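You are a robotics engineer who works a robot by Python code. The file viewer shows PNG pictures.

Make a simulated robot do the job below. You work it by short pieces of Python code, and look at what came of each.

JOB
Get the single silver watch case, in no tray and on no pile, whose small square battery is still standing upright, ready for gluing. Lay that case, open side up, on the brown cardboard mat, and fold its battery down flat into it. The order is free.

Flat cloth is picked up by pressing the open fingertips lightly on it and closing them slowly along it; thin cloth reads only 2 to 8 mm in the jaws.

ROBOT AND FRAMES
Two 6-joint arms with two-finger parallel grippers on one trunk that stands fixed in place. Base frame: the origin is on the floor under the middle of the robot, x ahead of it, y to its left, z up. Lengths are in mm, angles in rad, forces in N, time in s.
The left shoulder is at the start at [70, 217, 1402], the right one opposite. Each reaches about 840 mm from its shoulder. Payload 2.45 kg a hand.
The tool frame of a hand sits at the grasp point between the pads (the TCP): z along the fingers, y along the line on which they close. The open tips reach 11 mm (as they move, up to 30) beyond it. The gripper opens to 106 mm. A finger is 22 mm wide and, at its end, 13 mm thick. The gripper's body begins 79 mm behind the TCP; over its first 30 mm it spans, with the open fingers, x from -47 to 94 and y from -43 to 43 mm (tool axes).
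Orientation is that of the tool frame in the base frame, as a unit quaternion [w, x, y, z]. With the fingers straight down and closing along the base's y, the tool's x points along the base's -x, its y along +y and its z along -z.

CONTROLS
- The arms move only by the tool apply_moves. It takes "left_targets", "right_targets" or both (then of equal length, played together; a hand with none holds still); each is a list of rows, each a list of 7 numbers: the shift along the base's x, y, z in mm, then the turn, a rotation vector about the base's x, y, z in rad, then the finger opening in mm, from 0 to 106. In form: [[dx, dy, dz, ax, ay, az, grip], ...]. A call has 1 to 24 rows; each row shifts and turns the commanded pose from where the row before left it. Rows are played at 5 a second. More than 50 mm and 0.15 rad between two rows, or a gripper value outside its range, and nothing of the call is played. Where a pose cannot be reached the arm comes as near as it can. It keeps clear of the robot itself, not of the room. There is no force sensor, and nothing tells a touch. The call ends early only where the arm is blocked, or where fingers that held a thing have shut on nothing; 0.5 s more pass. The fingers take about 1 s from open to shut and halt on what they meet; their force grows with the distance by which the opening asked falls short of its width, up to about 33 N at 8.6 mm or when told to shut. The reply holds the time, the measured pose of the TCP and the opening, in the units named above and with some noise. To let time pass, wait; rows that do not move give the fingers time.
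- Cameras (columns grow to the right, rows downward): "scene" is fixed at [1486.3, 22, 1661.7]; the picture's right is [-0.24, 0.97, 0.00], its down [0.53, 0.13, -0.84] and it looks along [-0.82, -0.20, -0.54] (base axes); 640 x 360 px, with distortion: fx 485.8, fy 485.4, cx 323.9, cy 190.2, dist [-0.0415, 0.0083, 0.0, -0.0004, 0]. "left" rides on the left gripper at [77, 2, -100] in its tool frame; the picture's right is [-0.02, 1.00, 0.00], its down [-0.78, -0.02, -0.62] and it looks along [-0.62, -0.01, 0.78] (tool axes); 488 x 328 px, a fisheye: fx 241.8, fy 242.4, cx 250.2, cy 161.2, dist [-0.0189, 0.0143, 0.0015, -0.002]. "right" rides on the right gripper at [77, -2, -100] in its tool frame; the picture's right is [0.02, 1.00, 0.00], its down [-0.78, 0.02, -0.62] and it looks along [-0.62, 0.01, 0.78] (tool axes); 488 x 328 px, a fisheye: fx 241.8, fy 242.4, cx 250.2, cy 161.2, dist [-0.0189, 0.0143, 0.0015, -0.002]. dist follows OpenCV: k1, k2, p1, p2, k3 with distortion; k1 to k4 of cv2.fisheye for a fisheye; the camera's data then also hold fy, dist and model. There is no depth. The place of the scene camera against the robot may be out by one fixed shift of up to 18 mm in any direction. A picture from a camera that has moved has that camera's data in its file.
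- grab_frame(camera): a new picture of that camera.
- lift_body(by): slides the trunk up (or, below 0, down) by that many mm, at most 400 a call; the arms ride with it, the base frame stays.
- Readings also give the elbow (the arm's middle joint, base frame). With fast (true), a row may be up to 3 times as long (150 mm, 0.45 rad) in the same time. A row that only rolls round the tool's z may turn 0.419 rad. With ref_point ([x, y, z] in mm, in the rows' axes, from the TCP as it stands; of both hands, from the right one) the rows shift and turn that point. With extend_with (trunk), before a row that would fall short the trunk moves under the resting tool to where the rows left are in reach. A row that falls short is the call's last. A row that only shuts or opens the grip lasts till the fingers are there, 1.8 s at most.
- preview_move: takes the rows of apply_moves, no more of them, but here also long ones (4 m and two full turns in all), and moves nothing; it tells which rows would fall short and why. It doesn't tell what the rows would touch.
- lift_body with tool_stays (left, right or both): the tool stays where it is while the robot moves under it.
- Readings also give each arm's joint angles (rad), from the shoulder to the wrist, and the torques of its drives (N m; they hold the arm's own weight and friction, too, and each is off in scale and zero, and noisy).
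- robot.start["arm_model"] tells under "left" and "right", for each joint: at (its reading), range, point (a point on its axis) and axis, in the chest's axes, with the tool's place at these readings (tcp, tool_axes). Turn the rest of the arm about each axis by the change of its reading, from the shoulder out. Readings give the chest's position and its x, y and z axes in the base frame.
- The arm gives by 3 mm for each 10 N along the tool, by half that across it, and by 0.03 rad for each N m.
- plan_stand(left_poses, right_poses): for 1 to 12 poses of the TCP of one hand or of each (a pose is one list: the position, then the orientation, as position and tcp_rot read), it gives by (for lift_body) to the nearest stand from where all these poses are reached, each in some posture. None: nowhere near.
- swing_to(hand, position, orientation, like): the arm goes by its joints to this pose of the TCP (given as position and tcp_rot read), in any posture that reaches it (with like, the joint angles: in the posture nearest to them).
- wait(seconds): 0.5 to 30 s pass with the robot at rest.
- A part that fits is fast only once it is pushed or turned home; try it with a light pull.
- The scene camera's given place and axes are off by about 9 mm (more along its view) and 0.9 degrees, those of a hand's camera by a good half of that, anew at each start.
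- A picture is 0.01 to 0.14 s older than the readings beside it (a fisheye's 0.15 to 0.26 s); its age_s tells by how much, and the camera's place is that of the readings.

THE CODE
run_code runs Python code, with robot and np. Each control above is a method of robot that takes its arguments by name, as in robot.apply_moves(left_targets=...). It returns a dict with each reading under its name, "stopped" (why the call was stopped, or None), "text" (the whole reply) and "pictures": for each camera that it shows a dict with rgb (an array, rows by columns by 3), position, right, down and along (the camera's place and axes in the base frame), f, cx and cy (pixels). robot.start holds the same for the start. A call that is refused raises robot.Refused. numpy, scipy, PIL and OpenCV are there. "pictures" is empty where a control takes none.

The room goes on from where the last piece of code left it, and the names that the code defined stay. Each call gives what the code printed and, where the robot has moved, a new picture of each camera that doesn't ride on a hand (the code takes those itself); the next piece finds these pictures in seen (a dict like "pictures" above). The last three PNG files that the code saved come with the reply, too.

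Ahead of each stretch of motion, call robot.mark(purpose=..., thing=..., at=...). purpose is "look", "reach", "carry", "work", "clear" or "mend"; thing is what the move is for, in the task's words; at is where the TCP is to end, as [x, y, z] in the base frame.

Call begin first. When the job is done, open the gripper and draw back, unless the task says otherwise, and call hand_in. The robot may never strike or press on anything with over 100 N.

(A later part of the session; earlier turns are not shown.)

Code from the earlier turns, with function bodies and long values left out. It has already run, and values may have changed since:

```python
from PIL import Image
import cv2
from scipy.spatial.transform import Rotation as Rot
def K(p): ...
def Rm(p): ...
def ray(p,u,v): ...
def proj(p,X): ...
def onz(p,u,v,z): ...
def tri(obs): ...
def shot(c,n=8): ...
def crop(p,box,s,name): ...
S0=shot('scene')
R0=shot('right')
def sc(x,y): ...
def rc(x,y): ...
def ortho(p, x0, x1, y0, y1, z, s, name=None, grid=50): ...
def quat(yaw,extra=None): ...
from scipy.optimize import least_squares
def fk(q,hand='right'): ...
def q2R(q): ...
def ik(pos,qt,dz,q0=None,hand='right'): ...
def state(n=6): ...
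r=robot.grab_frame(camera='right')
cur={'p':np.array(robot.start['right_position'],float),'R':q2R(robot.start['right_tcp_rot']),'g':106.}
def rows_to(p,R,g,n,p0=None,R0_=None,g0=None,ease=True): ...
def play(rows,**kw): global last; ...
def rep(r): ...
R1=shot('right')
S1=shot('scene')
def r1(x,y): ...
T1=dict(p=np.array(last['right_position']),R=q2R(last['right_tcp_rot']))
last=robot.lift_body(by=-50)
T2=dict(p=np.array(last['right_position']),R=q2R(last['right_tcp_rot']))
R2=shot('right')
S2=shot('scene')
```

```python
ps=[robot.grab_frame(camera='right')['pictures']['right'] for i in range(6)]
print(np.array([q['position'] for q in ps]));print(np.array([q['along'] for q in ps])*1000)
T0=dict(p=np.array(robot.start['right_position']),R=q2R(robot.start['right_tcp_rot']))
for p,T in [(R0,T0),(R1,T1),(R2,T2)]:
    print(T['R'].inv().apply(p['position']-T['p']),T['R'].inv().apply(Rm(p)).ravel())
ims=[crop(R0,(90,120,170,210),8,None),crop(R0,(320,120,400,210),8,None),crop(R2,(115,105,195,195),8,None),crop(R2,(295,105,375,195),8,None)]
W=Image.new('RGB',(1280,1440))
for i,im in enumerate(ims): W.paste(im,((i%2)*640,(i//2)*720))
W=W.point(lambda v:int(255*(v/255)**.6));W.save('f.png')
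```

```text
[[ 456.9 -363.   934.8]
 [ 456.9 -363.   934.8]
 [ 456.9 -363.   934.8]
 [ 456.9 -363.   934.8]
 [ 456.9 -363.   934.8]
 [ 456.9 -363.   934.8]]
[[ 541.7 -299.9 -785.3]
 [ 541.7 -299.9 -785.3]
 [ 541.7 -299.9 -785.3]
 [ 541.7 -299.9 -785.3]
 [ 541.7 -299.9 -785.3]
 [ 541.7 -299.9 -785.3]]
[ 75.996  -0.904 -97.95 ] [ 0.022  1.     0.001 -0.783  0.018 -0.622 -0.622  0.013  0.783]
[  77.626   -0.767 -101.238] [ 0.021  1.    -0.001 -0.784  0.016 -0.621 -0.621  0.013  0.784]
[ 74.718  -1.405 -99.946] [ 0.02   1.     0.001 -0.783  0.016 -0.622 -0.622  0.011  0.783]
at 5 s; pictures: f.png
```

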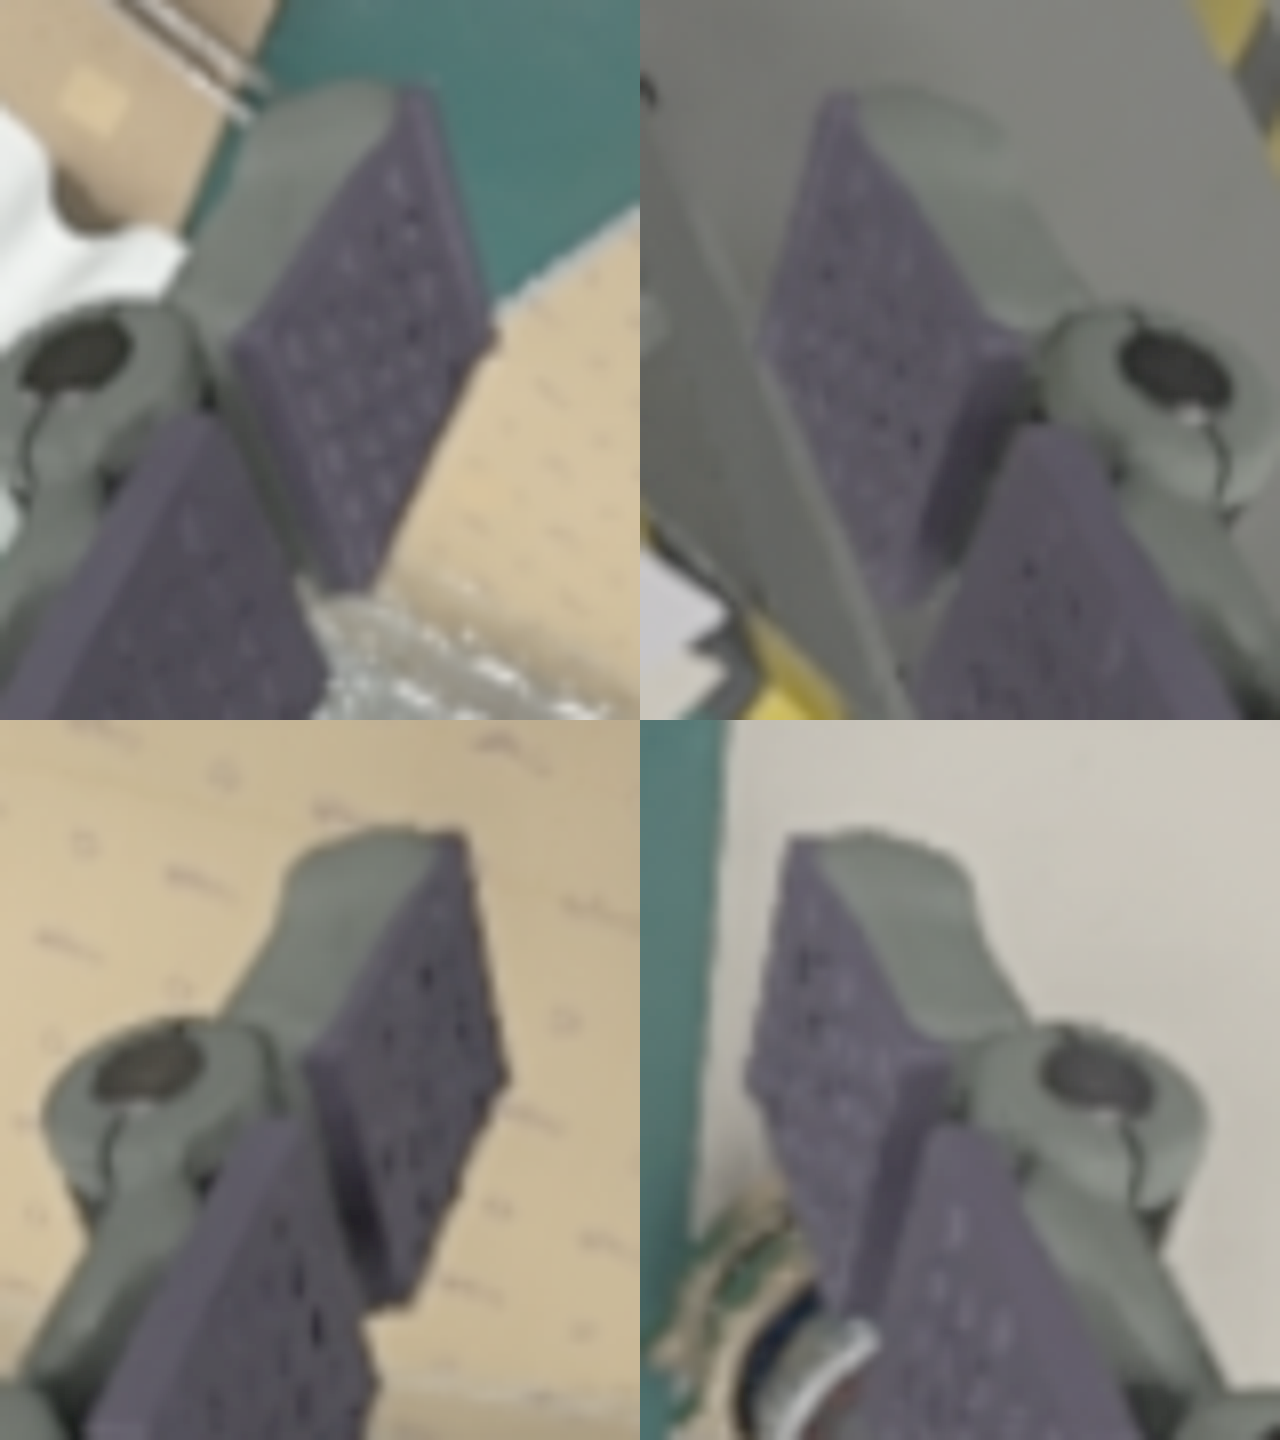

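```python
MR=np.array([[0.021,1,0],[-0.783,0.0165,-0.622],[-0.622,0.013,0.783]]);u_,_,v_=np.linalg.svd(MR);MR=u_@v_   # rows: camera axes in tool
MP=np.array([77,-2,-100.])
def corr(p,m,e=np.zeros(6)):
    q=dict(p);Rc=Rm(p);u_,_,v_=np.linalg.svd(Rc);Rc=u_@v_;Rt=Rc.T@MR  # tool->base
    q['position']=p['position']+Rt@m[:3]+e[:3]
    Rn=Rot.from_rotvec(e[3:]).as_matrix()@Rt@Rot.from_rotvec(m[3:]).as_matrix()@MR.T
    q['right'],q['down'],q['along']=Rn.T
    return q
TC=dict(R0);TC['position']=MP;TC['right'],TC['down'],TC['along']=MR
def patch(p,X,h,s=1.):
    g=np.arange(-h,h+.01,s);XX,YY=np.meshgrid(g+X[0],g+X[1],indexing='ij')
    uv=proj(p,np.stack([XX.ravel(),YY.ravel(),np.full(XX.size,X[2])],1)).reshape(*XX.shape,2).astype(np.float32)
    ok=(uv[...,0]>1).all() and (uv[...,1]>1).all() and (uv[...,0]<p['rgb'].shape[1]-2).all() and (uv[...,1]<p['rgb'].shape[0]-2).all()
    im=cv2.remap(p['rgb'],uv[...,0],uv[...,1],cv2.INTER_CUBIC).astype(np.float32)
    return cv2.GaussianBlur(im,(0,0),.8/s),ok
def match(pa,pb,X,h=12,sr=8,s=.5,thr=.8):
    a,o1=patch(pa,X,h,s);b,o2=patch(pb,X,h+sr,s)
    if not(o1 and o2): return None
    r=cv2.matchTemplate(b,a,cv2.TM_CCOEFF_NORMED);i,j=np.unravel_index(r.argmax(),r.shape)
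    if r.max()<thr or min(i,j)==0 or max(i,j)==r.shape[0]-1: return None
    di=.5*(r[i-1,j]-r[i+1,j])/(r[i-1,j]-2*r[i,j]+r[i+1,j]);dj=.5*(r[i,j-1]-r[i,j+1])/(r[i,j-1]-2*r[i,j]+r[i,j+1])
    return proj(pb,X+[(i+di)*s-sr,(j+dj)*s-sr,0])[0]
pix=[(841,158),(486,19),(470,72),(361,44),(347,95),(927,107),(966,106),(1284,95),(1308,150),(1344,163),(1338,222),(1425,233),(1419,288),(556,105),(670,148),(590,180),(482,141),(518,211),(453,244),(357,211),(321,146),(420,340),(550,282),(390,275),(620,235),(720,175),(1182,715),(1353,590),(140,205),(760,185),(380,108),(620,120),(560,330)]
Z=766.;views=[R0,R1,R2];tracks=[]
for x,y in pix:
    uv=np.array([x/3-.5,y/3-.5]);X=onz(R2,*uv,Z);t={2:uv}
    m1=match(R2,R1,X)
    if m1 is not None:t[1]=m1
    m0=match(R2,R0,X,thr=.6)
    if m0 is not None:t[0]=m0
    if len(t)>1:tracks.append(t)
    print((x,y),{k:(onz(views[k],*v,Z)-X)[:2].round(1) for k,v in t.items() if k!=2})
def fp(x,y,ox,oy): return np.array([ox+x/8-.5,oy+y/8-.5])
fing=[(106,[fp(433,87,90,120),fp(501,343,90,120),fp(828-640,93,320,120),fp(754-640,350,320,120)]),
      (78,[fp(465,832-720,115,105),fp(512,1080-720,115,105),fp(789-640,836-720,295,105),fp(743-640,1084-720,295,105)])]
def ba(views,tracks,fing,pr=True,planes=None):
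    nv=len(views);nf=len(fing)
    def f(x):
        m=x[:6]*[1,1,1,.001,.001,.001];z=x[6];hw=x[7];zm=x[8];zt=x[9:9+nf];e=x[9+nf:].reshape(nv,6)*[1,1,1,.001,.001,.001]
        vs=[corr(v,m,e[i]) for i,v in enumerate(views)];res=[]
        for it,t in enumerate(tracks):
            ks=list(t);X=onz(vs[ks[0]],*t[ks[0]],z+(zm if planes and planes[it] else 0))
            for k in ks[1:]:
                d=(proj(vs[k],X)[0]-t[k])/.3;res+=list(d/(1+d@d/4)**.45)
        n=len(res);tc=corr(TC,m)
        for i,(g,c) in enumerate(fing):
            res+=list(((proj(tc,[[hw,-g/2,zt[i]],[-hw,-g/2,zt[i]],[hw,g/2,zt[i]],[-hw,g/2,zt[i]]])-np.array(c))/.6).ravel())
        f.n=n,len(res)
        res+=list(x[:3]/3)+list(x[3:6]/5)+[(hw-11)/.7,(zt[0]-11)/.7,(zm-2)/3]+list((e/[.8,.8,.8,.0012,.0012,.0012]).ravel())
        return np.array(res)
    x0=np.r_[np.zeros(6),766,11,2,[11]+[20]*(nf-1),np.zeros(6*nv)]
    s=least_squares(f,x0);x=s.x;sd=np.sqrt(np.diag(np.linalg.inv(s.jac.T@s.jac)))
    print('x',x[:9+nf]);print('sd',sd[:9+nf]);print(x[9+nf:].reshape(nv,6));print('rms',np.sqrt(np.mean(s.fun[:f.n[0]]**2)),s.fun[f.n[0]:f.n[1]])
    m=x[:6]*[1,1,1,.001,.001,.001];e=x[9+nf:].reshape(nv,6)*[1,1,1,.001,.001,.001]
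    return m,x[6],[corr(v,m,e[i]) for i,v in enumerate(views)]
M,ZT,V=ba(views,tracks,fing)
```

```text
(841, 158) {1: array([-0. ,  2.6]), 0: array([-0.2, -1.6])}
(486, 19) {}
(470, 72) {}
(361, 44) {}
(347, 95) {0: array([ 1. , -0.6])}
(927, 107) {0: array([-1. , -0.8])}
(966, 106) {0: array([-0.9, -0.8])}
(1284, 95) {0: array([-1.2,  0.6])}
(1308, 150) {1: array([0.2, 4.9]), 0: array([-1.4,  0.5])}
(1344, 163) {1: array([0.3, 5.2]), 0: array([-2.1, -0.1])}
(1338, 222) {1: array([0.8, 5.2]), 0: array([-1.4, -0.4])}
(1425, 233) {1: array([1.1, 6.1]), 0: array([-1.6,  1.1])}
(1419, 288) {1: array([1.6, 6. ]), 0: array([-0.4,  0.5])}
(556, 105) {0: array([ 0.2, -1.4])}
(670, 148) {1: array([-0.4,  2.4]), 0: array([ 2.6, -0.6])}
(590, 180) {0: array([ 1.8, -0.3])}
(482, 141) {1: array([-0.8,  1.9]), 0: array([ 1.5, -0.4])}
(518, 211) {1: array([-0.6,  2.1]), 0: array([ 1. , -0.9])}
(453, 244) {1: array([-0.5,  1.9]), 0: array([ 1.1, -0.6])}
(357, 211) {1: array([-1. ,  1.6]), 0: array([ 0.7, -0.7])}
(321, 146) {1: array([-1.1,  1.7]), 0: array([ 1.3, -0.4])}
(420, 340) {1: array([-0.3,  1.5])}
(550, 282) {0: array([ 0., -1.])}
(390, 275) {1: array([-0.2,  2. ]), 0: array([ 0.9, -0.3])}
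(620, 235) {1: array([-1.1,  1.8])}
(720, 175) {1: array([-0.3,  2.4]), 0: array([ 1.1, -0.7])}
(1182, 715) {0: array([1.8, 0.6])}
(1353, 590) {1: array([4.5, 6.4]), 0: array([0.7, 0.5])}
(140, 205) {1: array([-1.4,  1.4])}
(760, 185) {1: array([-0.5,  2.3]), 0: array([-0.2, -1.8])}
(380, 108) {0: array([ 1.4, -0.4])}
(620, 120) {1: array([-0.9,  2.4])}
(560, 330) {1: array([-0.7,  1.4])}
x [ -3.589   3.9     6.851 -10.277  -4.512   5.552 759.017  10.854   2.
  10.624  22.672]
sd [0.369 0.393 0.77  2.168 2.626 2.374 1.288 0.143 3.    0.682 0.788]
[[-0.119 -0.32   0.199  0.055 -0.432 -0.629]
 [ 0.297 -1.165 -1.221 -0.902  0.128 -0.475]
 [-0.178  1.485  1.022  1.293 -0.046  0.946]]
rms 0.6573271626352989 [-0.463 -0.194 -0.243 -0.54  -0.559  0.276  0.497 -0.252  0.919 -0.292
  0.572  0.361 -0.369  0.037 -0.197  0.719]
at 5 s; pictures: none, as the robot has not moved
```

```python
for go in [1,2,3]:
    print('gap+',go);ba(views,tracks,[(g+go,c) for g,c in fing])
ims=[crop(S0,(250,140,320,190),10,None),crop(S1,(225,205,295,255),10,None),crop(S2,(228,230,298,280),10,None)]
W=Image.new('RGB',(1400,1000))
for i,im in enumerate(ims): W.paste(im,((i%2)*700,(i//2)*500))
W=W.point(lambda v:int(255*(v/255)**.7));W.save('f.png')
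a=ortho(V[2],495,555,-435,-375,770,12,None,10);b=ortho(V[1],495,555,-435,-375,770,12,None,10);c=ortho(V[0],495,555,-435,-375,770,12,None,10)
Image.fromarray(np.hstack([a,b,c])).save('o.png')
```

```text
gap+ 1
x [ -2.823   3.857   5.858 -10.526  -4.475   5.152 759.872  10.963   2.
  10.678  22.956]
sd [0.373 0.397 0.772 2.169 2.626 2.374 1.289 0.145 3.    0.682 0.79 ]
[[-0.124 -0.19   0.215  0.132 -0.452 -0.534]
 [ 0.295 -1.234 -1.213 -0.932  0.125 -0.49 ]
 [-0.171  1.423  0.998  1.246 -0.017  0.935]]
rms 0.6568329502682074 [-0.35  -0.154 -0.158 -0.495 -0.669  0.387  0.374 -0.161  0.724 -0.387
  0.36   0.236 -0.144 -0.001 -0.002  0.635]
gap+ 2
x [ -2.057   3.813   4.865 -10.775  -4.436   4.751 760.726  11.073   2.
  10.732  23.241]
sd [0.376 0.402 0.773 2.171 2.625 2.374 1.289 0.146 3.    0.682 0.793]
[[-0.129 -0.059  0.231  0.208 -0.472 -0.439]
 [ 0.293 -1.303 -1.204 -0.962  0.123 -0.505]
 [-0.164  1.362  0.973  1.198  0.011  0.923]]
rms 0.6564517889870989 [-0.24  -0.116 -0.076 -0.452 -0.775  0.496  0.254 -0.072  0.533 -0.48
  0.151  0.113  0.077 -0.037  0.19   0.552]
gap+ 3
x [ -1.293   3.767   3.874 -11.024  -4.395   4.351 761.58   11.181   2.
  10.786  23.526]
sd [0.38  0.406 0.775 2.173 2.624 2.374 1.29  0.148 3.    0.682 0.795]
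[[-0.134  0.071  0.248  0.285 -0.492 -0.343]
 [ 0.292 -1.372 -1.196 -0.992  0.121 -0.52 ]
 [-0.158  1.301  0.949  1.149  0.038  0.91 ]]
rms 0.656181376660797 [-0.133 -0.078  0.003 -0.411 -0.878  0.604  0.138  0.016  0.346 -0.573
 -0.055 -0.009  0.293 -0.071  0.378  0.47 ]
at 5 s; pictures: f.png
```

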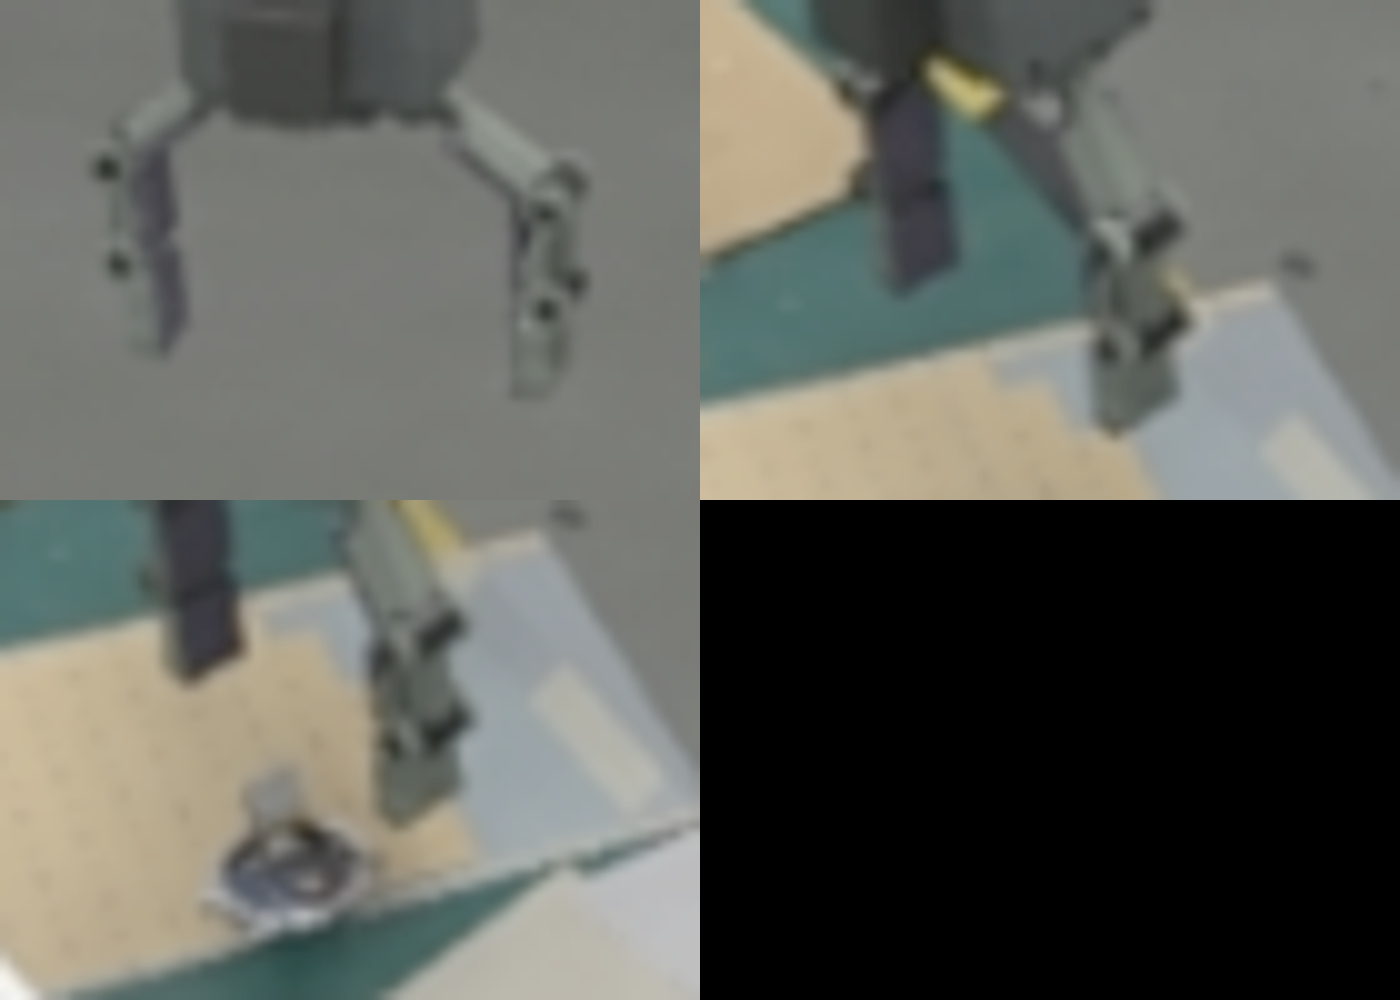

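```python
M,ZT,V=ba(views,tracks,[(g+1.5,c) for g,c in fing])
def tcp_of(v,m):
    Rt=Rm(v).T@MR@Rot.from_rotvec(m[3:]).as_matrix().T
    return v['position']-Rt@(MP+m[:3]),Rt
for v in V: print(tcp_of(v,M)[0])
def scorr(p,e):
    q=dict(p);q['position']=p['position']+e[:3];q['right'],q['down'],q['along']=Rot.from_rotvec(e[3:]*.001).apply(Rm(p));return q
# table points seen by scene
man=[((1011,416),(486,197)),((1100,557),(604,340)),((1180,646),(660,395)),((339,376),(50,285)),((832,357),(286,164)),((977,577),(524,371))]
Xs=[onz(V[0],*rc(*b)[1:],ZT) for a,b in man];us=[sc(*a)[1:] for a,b in man]
def fs(e): return np.r_[((proj(scorr(S0,e),Xs)-us)/.4).ravel(),e[:3]/10,e[3:]/12]
E=least_squares(fs,np.zeros(6)).x;print(E,fs(E))
SC=scorr(S0,E);Xs2=[];us2=[]
for X in Xs+[onz(V[2],x/3-.5,y/3-.5,ZT) for x,y in pix[:13]]:
    m_=match(V[0],SC,X,h=16,thr=.8)
    if m_ is not None: Xs2.append(X);us2.append(m_)
Xs,us=Xs2,us2;E=least_squares(fs,E,loss='soft_l1').x;print(E,fs(E));SC=scorr(S0,E)
for v,o in [(V[1],[(245.3,234.7),(250.7,231.8)]),(V[2],[(247.2,248.6),(252.3,245.7)])]:
    t,Rt=tcp_of(v,M);print(proj(SC,[t+Rt@[-11,-39.7,23.1],t+Rt@[11,-39.7,23.1]])-(np.array(o)-.5))
a=ortho(V[2],495,555,-435,-375,771,10,None,10);b=ortho(V[1],495,555,-435,-375,771,10,None,10);c=ortho(V[0],495,555,-435,-375,771,10,None,10);d=ortho(SC,495,555,-435,-375,771,10,None,10)
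Image.fromarray(np.vstack([np.hstack([a,b]),np.hstack([c,d])])).save('o.png')
```

```text
x [ -2.44    3.835   5.362 -10.65   -4.456   4.951 760.299  11.018   2.
  10.705  23.098]
sd [0.374 0.4   0.772 2.17  2.625 2.374 1.289 0.146 3.    0.682 0.791]
[[-0.126 -0.124  0.223  0.17  -0.462 -0.487]
 [ 0.294 -1.268 -1.209 -0.947  0.124 -0.497]
 [-0.168  1.393  0.986  1.222 -0.003  0.929]]
rms 0.6566283184387137 [-0.295 -0.135 -0.117 -0.473 -0.722  0.441  0.314 -0.116  0.628 -0.434
  0.255  0.174 -0.033 -0.019  0.094  0.593]
[ 304.156 -387.686  945.937]
[ 524.739 -399.089  883.747]
[ 524.021 -398.239  835.462]
[  0.793   6.577   3.671 -14.415   9.642  -3.414] [-0.512 -1.384  0.151 -0.763 -0.631  1.033 -0.182 -0.731 -0.363  1.68
  1.525  0.087  0.079  0.658  0.367 -1.201  0.803 -0.285]
[  3.127   8.673   2.672 -14.252  11.848  -2.014] [-0.534 -0.611 -0.595 -0.52   1.271  1.018  2.754 -0.275 -1.254  2.477
 -0.184 -0.118  0.292 -0.33  -0.34   0.342  0.121  0.041 -0.629 -0.251
 -0.287 -0.502  0.079 -0.437 -0.284 -0.521  0.807  0.779  0.474  0.67
 -0.016 -0.029  0.313  0.867  0.267 -1.188  0.987 -0.168]
[[-0.687  1.024]
 [ 0.185  0.337]]
[[-0.497  0.847]
 [ 0.531  0.097]]
at 5 s; pictures: o.png
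```

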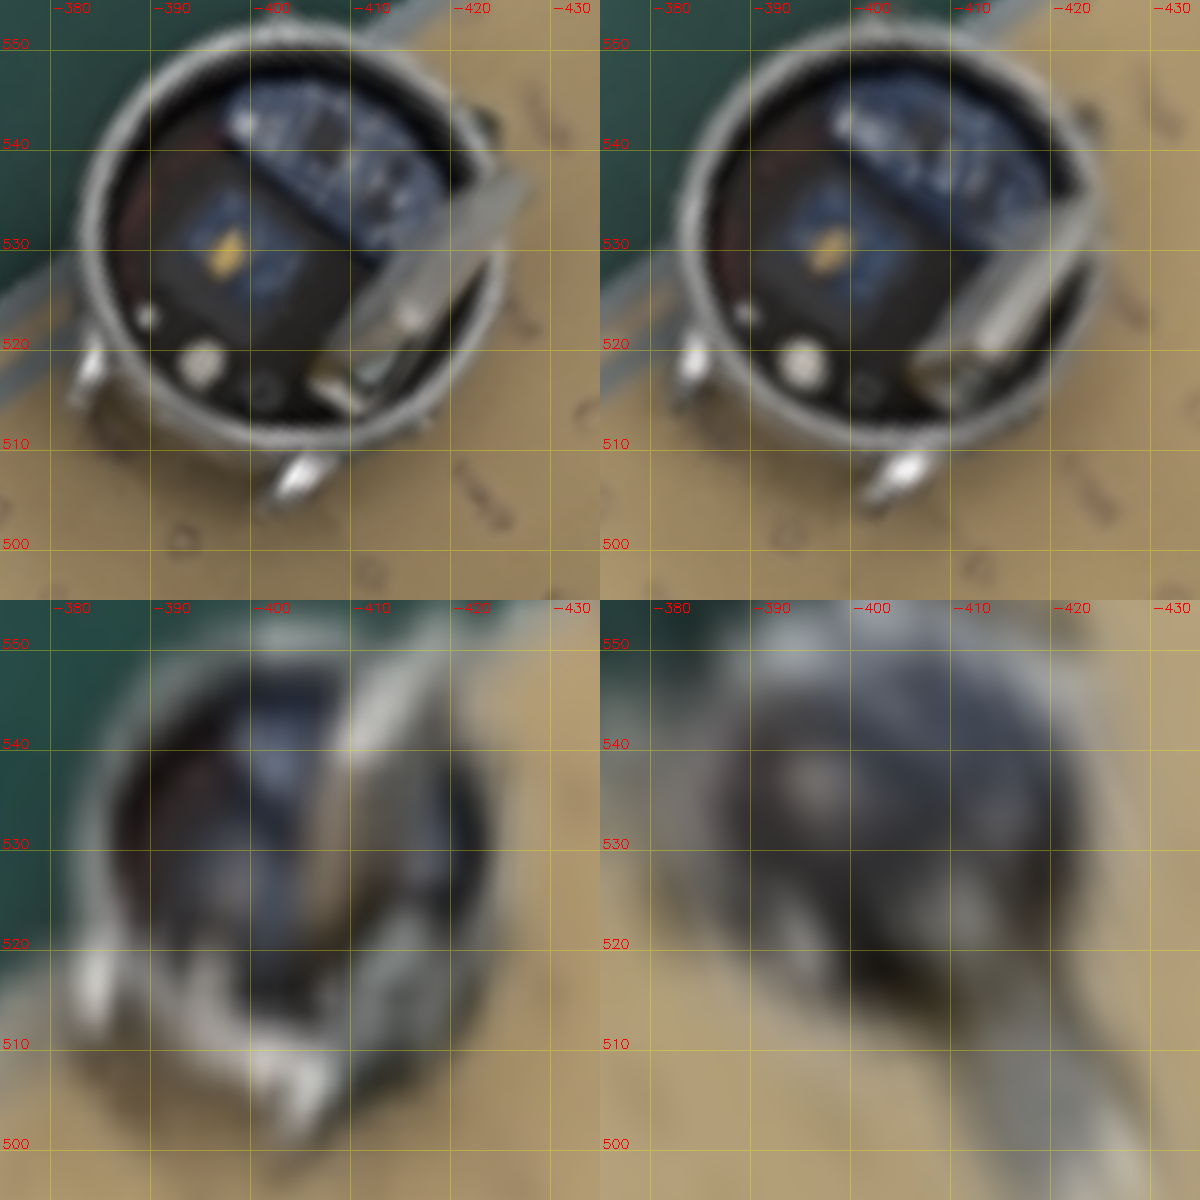

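```python
def cp(v,x,y,s,ox,oy): return (v,ox+x/s-.5,oy+y/s-.5)
print('top near',tri([cp(V[2],250,535,11,200,65),cp(V[1],252,420,14,210,55),cp(V[0],328,366,12,205,175)]))
print('top far',tri([cp(V[2],235,768,11,200,65),cp(V[1],240,685,14,210,55),cp(V[0],252,418,12,205,175)]))
print('disc',tri([cp(V[2],489,348,11,200,65),cp(V[1],498,275,14,210,55),cp(SC,427,312,16,235,245)]))
print('gold',tri([cp(V[2],537,496,11,200,65),cp(V[1],548,438,14,210,55),cp(SC,385,372,16,235,245)]))
print('hinge near',tri([cp(V[2],285,400,11,200,65),cp(V[1],295,328,14,210,55)]),[onz(*cp(V[2],285,400,11,200,65),z) for z in (766,768,770)])
a=ortho(V[0],170,470,-820,-490,762,2.4,None,50);b=ortho(SC,170,470,-820,-490,762,2.4,None,50)
Image.fromarray(np.hstack([a,b])).save('o.png')
crop(S0,(125,255,225,340),12,'s.png')
```

```text
top near (array([ 512.778, -407.265,  795.284]), [0.3431532108979325, 0.47849530909783206, 0.4787649656830324])
top far (array([ 527.858, -418.05 ,  791.496]), [0.09627780491392791, 0.28239375093351476, 0.33519834360627604])
disc (array([ 518.898, -395.52 ,  770.206]), [0.16309489835199914, 0.13777753344644894, 0.26216023253851795])
gold (array([ 531.54 , -398.979,  766.424]), [0.16345644656380523, 0.15930874839020914, 0.31600891569778383])
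hinge near (array([ 514.827, -408.04 ,  772.484]), [0.11588172739697508, 0.11588172739678707]) [array([ 516.966, -410.121,  766.   ]), array([ 516.282, -409.505,  768.   ]), array([ 515.598, -408.89 ,  770.   ])]
at 5 s; pictures: o.png, s.png
```

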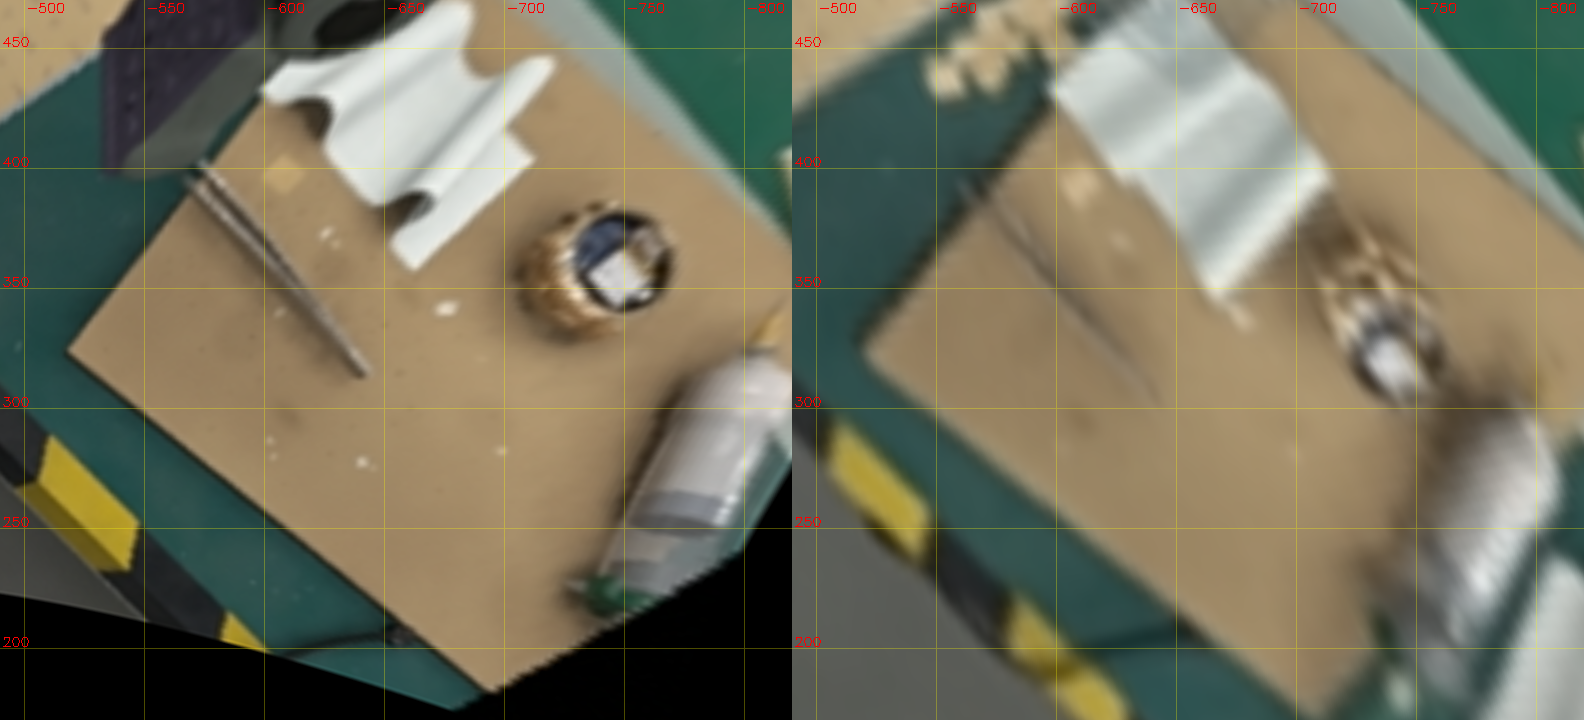

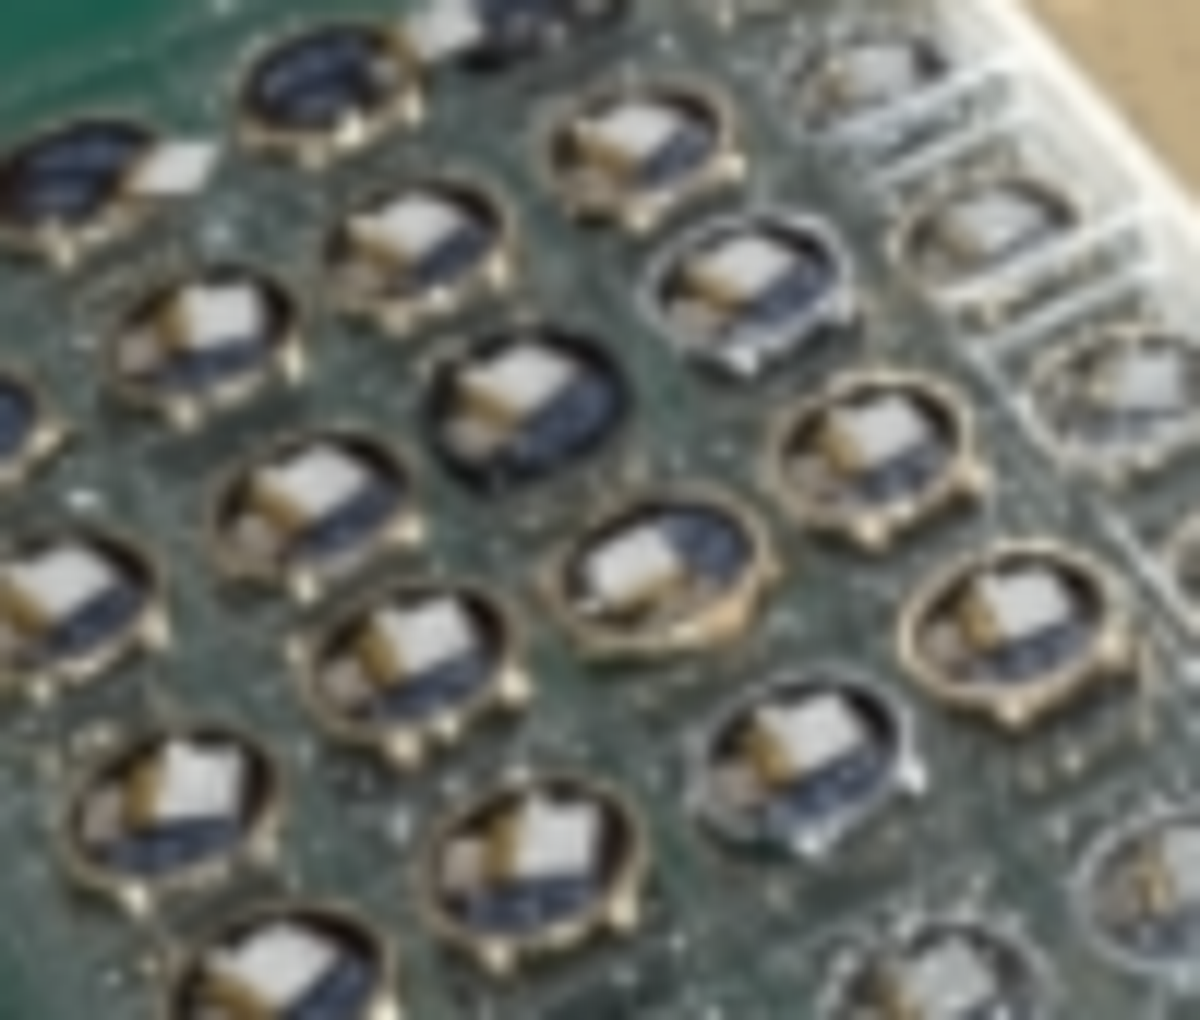

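```python
robot.mark(purpose='reach',thing='single silver watch case',at=[531,-404,793])
play(rows_to([531.6,-405,793],cur['R'],56,6))
R3=shot('right');S3=shot('scene')
crop(R3,(150,85,340,215),7,'r.png');crop(S3,(225,235,295,295),12,'s.png')
v=corr(R3,M);print(tcp_of(v,M)[0])
```

```text
stopped None cmd [ 531.6 -405.   793. ] {'clock': 6.2, 'right_position': [529.3, -404.0, 792.0], 'right_tcp_rot': [-0.001, 0.258, 0.966, -0.001], 'right_opening': 57.4, 'right_joint angles': [0.532, 0.342, 0.0, 0.728, 0.302, -1.297, 0.258], 'right_joint torques': [14.17, 5.36, -0.51, 6.41, -0.08, -0.01, -0.05], 'right_elbow': [239.8, -312.8, 1125.9], "right joints allow a turn about the tool's z of": [2.618, -3.142], 'chest position': [3.7, -1.2, 1352.6]}
[ 531.217 -403.591  792.492]
at 6 s; pictures: scene, r.png, s.png
```

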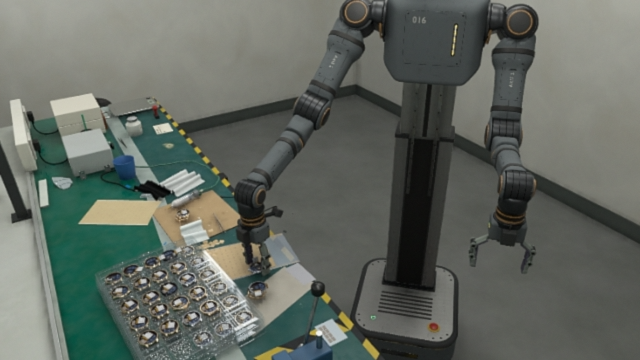

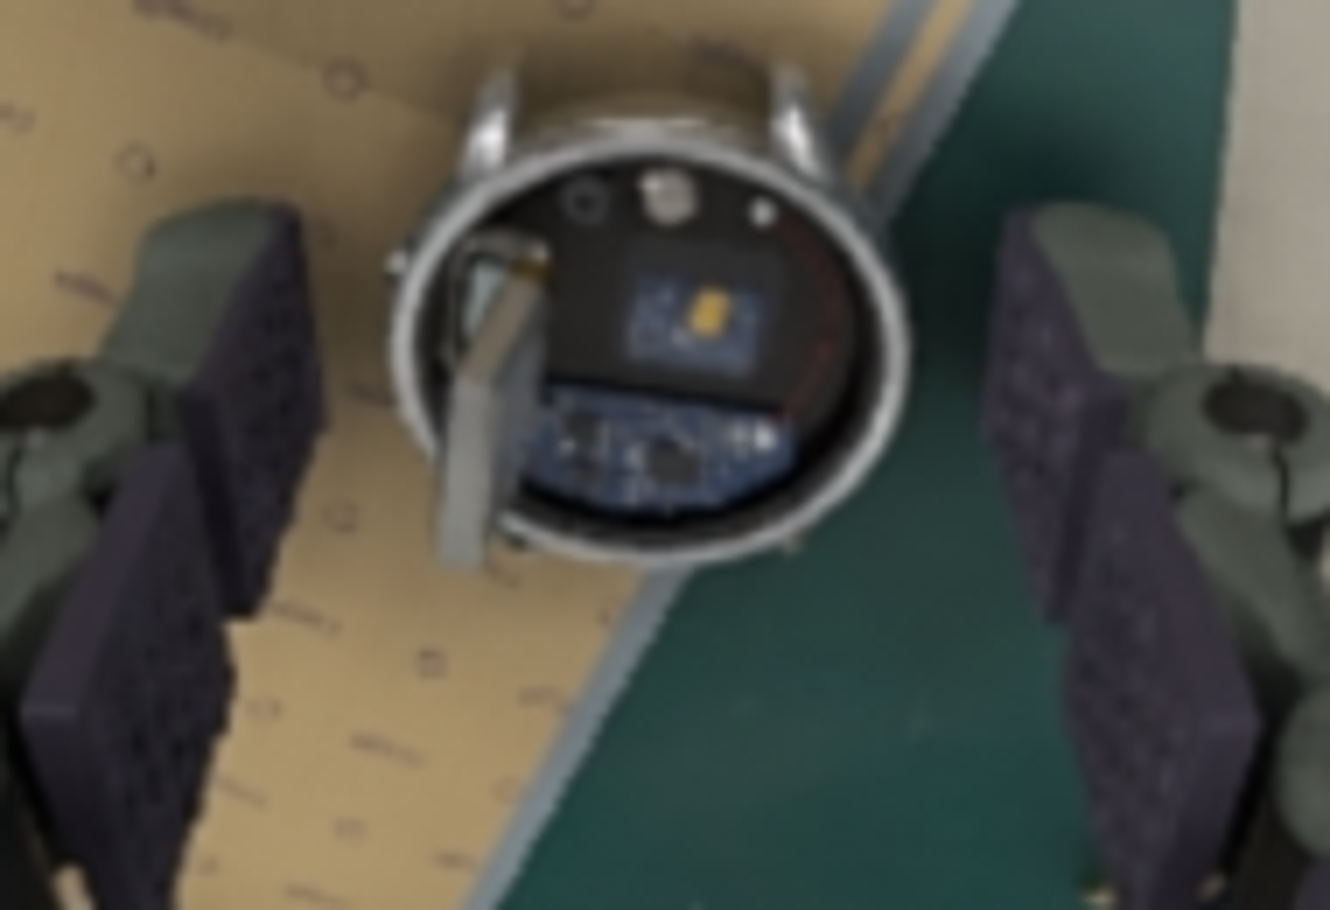

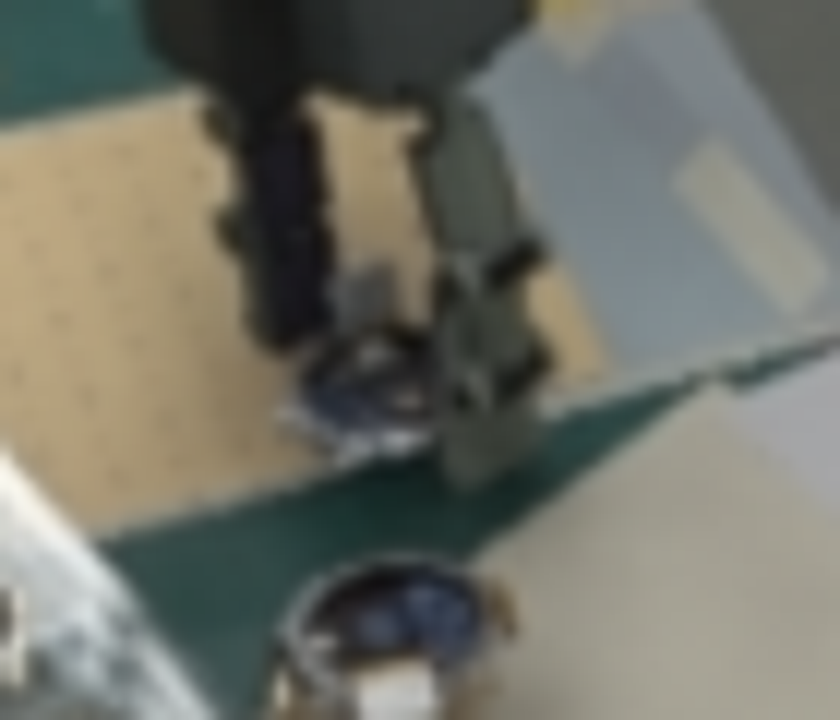

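```python
views=[R0,R1,R2,R3];Vc=V+[corr(R3,M)];tracks=[]
for x,y in pix:
    uv=np.array([x/3-.5,y/3-.5]);X=onz(Vc[2],*uv,ZT);t={2:uv}
    for k in (0,1,3):
        m1=match(Vc[2],Vc[k],X,h=9,sr=4,thr=.7)
        if m1 is not None:t[k]=m1
    if len(t)>1:tracks.append(t)
def f7(x,y): return np.array([150+x/7-.5,85+y/7-.5])
fing3=[(g+1.5,c) for g,c in fing]+[(57.0+1.5,[f7(299,206),f7(328,410),f7(1004,210),f7(981,414)])]
M,ZT,V=ba(views,tracks,fing3)
def t7(x,y): return (V[3],*f7(x,y))
t3,Rt3=tcp_of(V[3],M);print(t3)
for n,o in [('top near',[t7(474,380),cp(V[2],250,535,11,200,65),cp(V[1],252,420,14,210,55),cp(V[0],328,366,12,205,175)]),
 ('top far',[t7(458,568),cp(V[2],235,768,11,200,65),cp(V[1],240,685,14,210,55),cp(V[0],252,418,12,205,175)]),
 ('disc',[t7(668,195),cp(V[2],489,348,11,200,65),cp(V[1],498,275,14,210,55),cp(SC,427,312,16,235,245)]),
 ('gold',[t7(709,312),cp(V[2],537,496,11,200,65),cp(V[1],548,438,14,210,55),cp(SC,385,372,16,235,245)]),
 ('hinge',[t7(505,240),cp(V[2],285,400,11,200,65),cp(V[1],295,328,14,210,55)]),
 ('rimfar',[t7(650,553),cp(V[2],465,808,11,200,65),cp(V[1],475,770,14,210,55),cp(V[0],368,414,12,205,175)])]:
    X,e=tri(o);print(n,X,np.round(e,1),Rt3.T@(X-t3))
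ortho(V[3],495,565,-445,-365,772,12,'o.png',10);
```

```text
x [ -2.51    4.082   5.353  -9.708  -4.074   5.782 759.09   10.795   2.
  10.704  23.093  28.998]
sd [0.348 0.361 0.764 1.993 2.429 2.209 1.138 0.121 3.    0.682 0.79  0.809]
[[-0.252 -0.183  0.263  0.102 -0.221 -0.376]
 [ 0.744 -1.326 -1.375 -1.142  0.06  -0.43 ]
 [ 0.196  1.368  0.577  0.972 -0.344  1.006]
 [-0.689  0.141  0.535  0.372  0.195 -0.273]]
rms 0.6187450725913112 [-0.356  0.445 -0.42  -0.976 -1.023  0.934  0.359 -0.634  0.514  0.146
  0.004 -0.306 -0.3    0.482  0.077  0.085  0.626 -1.117  0.207  1.155
  0.65  -1.245 -0.279  1.07 ]
[ 530.499 -403.432  793.   ]
top near [ 513.681 -407.476  794.038] [0.4 0.3 0.7 0.3] [ 12.581 -11.877  -0.966]
top far [ 528.482 -418.405  790.874] [0.4 0.2 0.2 0.4] [ -5.704 -13.986   2.149]
disc [ 519.045 -395.444  770.264] [0.4 0.2 0.1 0.3] [13.842  1.299 22.774]
gold [ 531.721 -398.884  766.527] [0.3 0.2 0.1 0.3] [ 1.124  4.63  26.463]
hinge [ 516.055 -408.773  769.546] [0.1 0.2 0.1] [  9.804 -11.749  23.517]
rimfar [ 542.179 -408.584  781.407] [1.4 2.  3.5 5.9] [-12.729   1.374  11.551]
at 6 s; pictures: o.png
```

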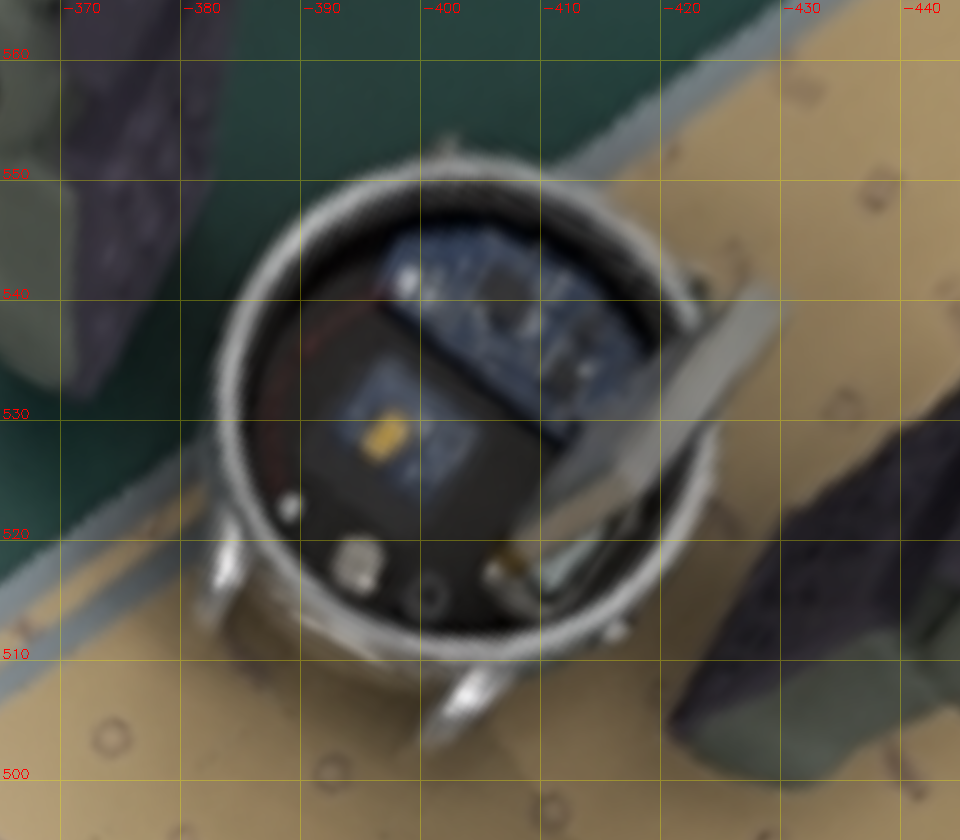

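```python
robot.mark(purpose='reach',thing='single silver watch case',at=[531,-404,793])
play([[0,0,0,0,0,0,35]])
R4=shot('right');S4=shot('scene')
crop(R4,(150,85,340,215),7,'r.png');crop(S4,(225,235,295,295),12,'s.png')
```

```text
stopped None cmd [ 531.6 -405.   793. ] {'clock': 6.9, 'right_position': [529.6, -404.0, 792.4], 'right_tcp_rot': [-0.002, 0.258, 0.966, -0.001], 'right_opening': 43.0, 'right_joint angles': [0.534, 0.342, 0.0, 0.724, 0.302, -1.299, 0.258], 'right_joint torques': [14.06, 5.97, -0.46, 6.42, -0.01, -0.07, -0.05], 'right_elbow': [239.8, -316.7, 1126.3], "right joints allow a turn about the tool's z of": [2.618, -3.142], 'chest position': [3.5, -1.2, 1352.6]}
at 7 s; pictures: scene, r.png, s.png
```

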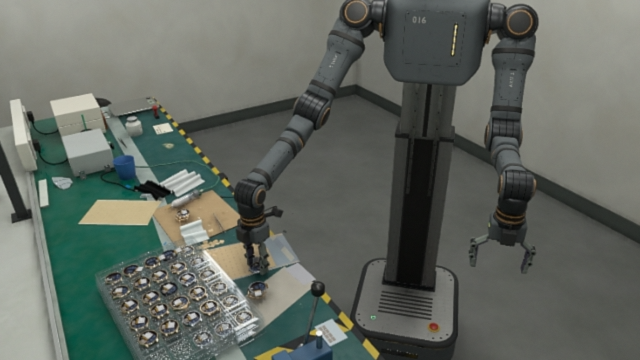

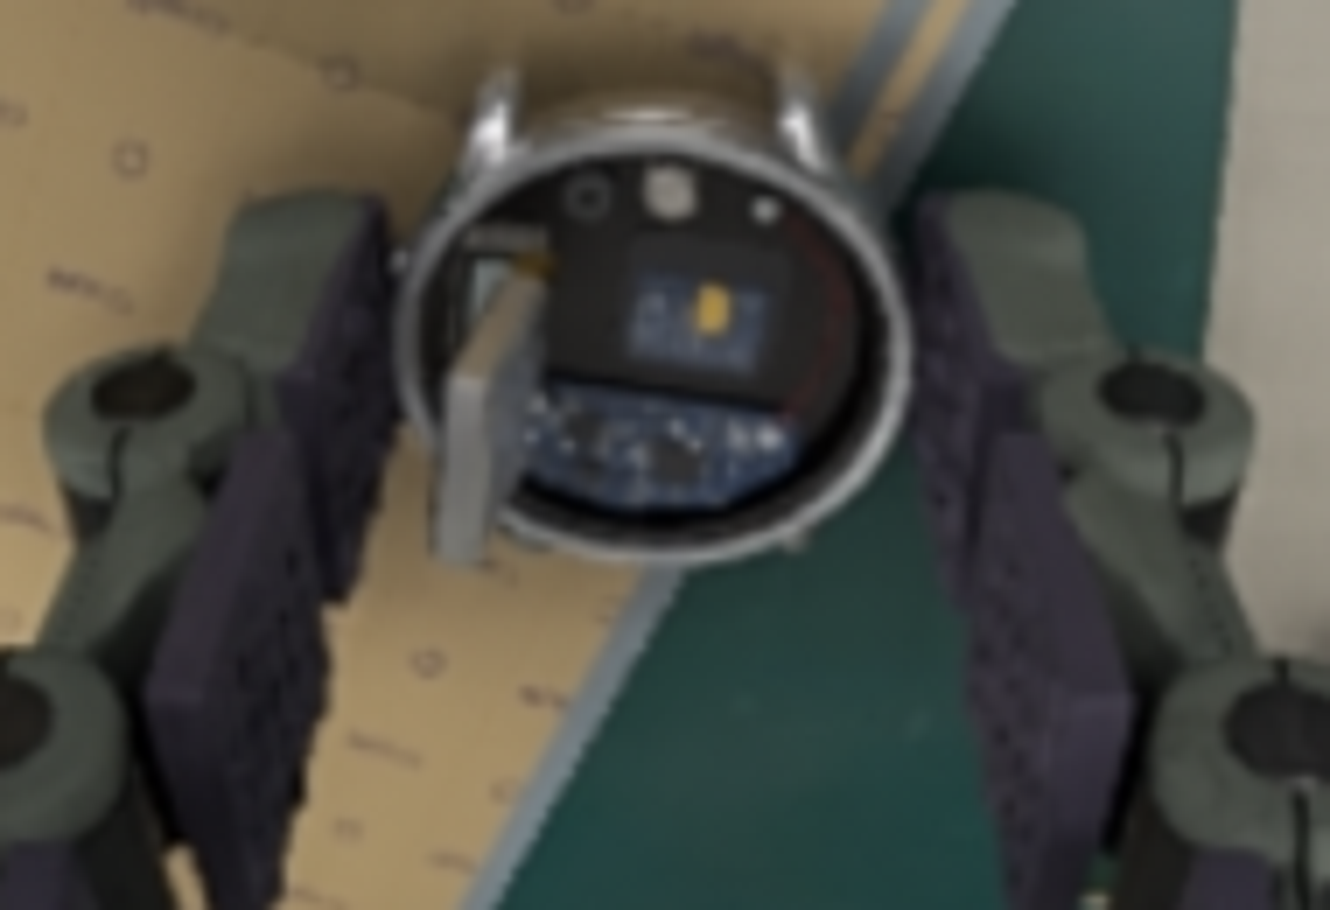

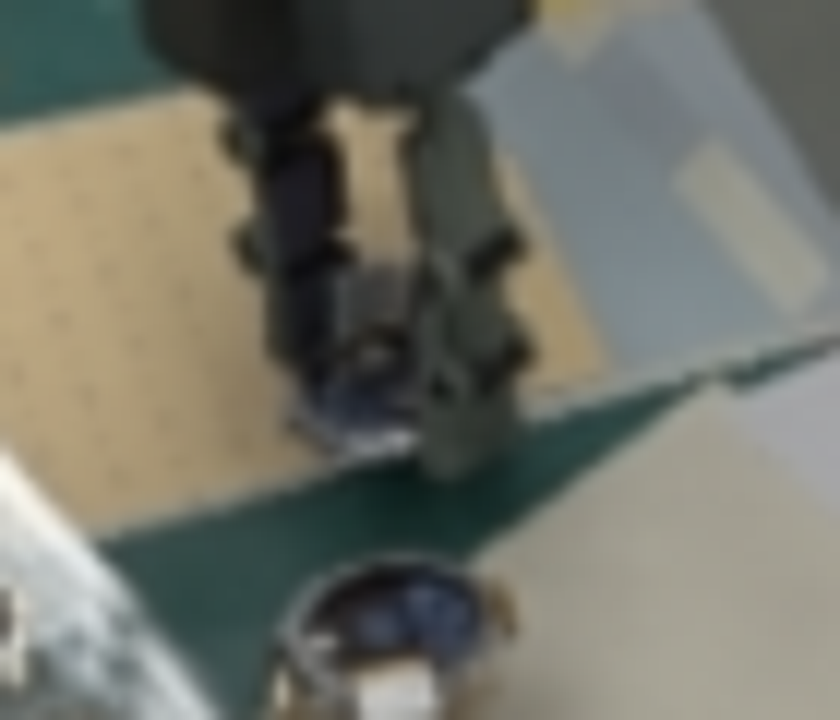

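```python
p0=cur['p'].copy();p1=np.array([266,-666,812.])
t=np.linspace(0,1,19);s=(1-np.cos(np.pi*t))/2
c1=p0+[0,0,75];c2=p1+[0,0,50]
B=lambda s:(1-s)**3*p0+3*(1-s)**2*s*c1+3*(1-s)*s*s*c2+s**3*p1
pts=np.array([B(x) for x in .5*(s+t)])
rows=[list(d)+[0,0,0,35] for d in np.diff(pts,axis=0)]
print(np.linalg.norm(np.diff(pts,axis=0),axis=1).max(),pts[:,2].max())
pv=robot.preview_move(right_targets=[[float(x) for x in r] for r in rows]);print(pv['text'])
if 'fall short' not in pv['text']:
    robot.mark(purpose='carry',thing='single silver watch case',at=[266,-666,795])
    play(rows)
    R5=shot('right');S5=shot('scene')
    crop(R5,(0,0,488,328),3,'r.png');crop(S5,(150,160,260,250),10,'s.png')
```

```text
39.530213893212725 849.3750000000001
every row is in reach
stopped None cmd [ 266. -666.  812.] {'clock': 11.0, 'right_position': [265.0, -665.1, 811.6], 'right_tcp_rot': [-0.001, 0.257, 0.966, 0.0], 'right_opening': 43.0, 'right_joint angles': [-0.244, 1.035, 0.0, 0.904, 1.29, -1.051, -0.138], 'right_joint torques': [3.68, 15.42, -0.44, 1.35, -0.09, 0.03, 0.0], 'right_elbow': [62.9, -473.2, 1196.7], "right joints allow a turn about the tool's z of": [3.142, -2.793], 'chest position': [3.5, -3.3, 1352.9]}
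at 11 s; pictures: scene, r.png, s.png
```

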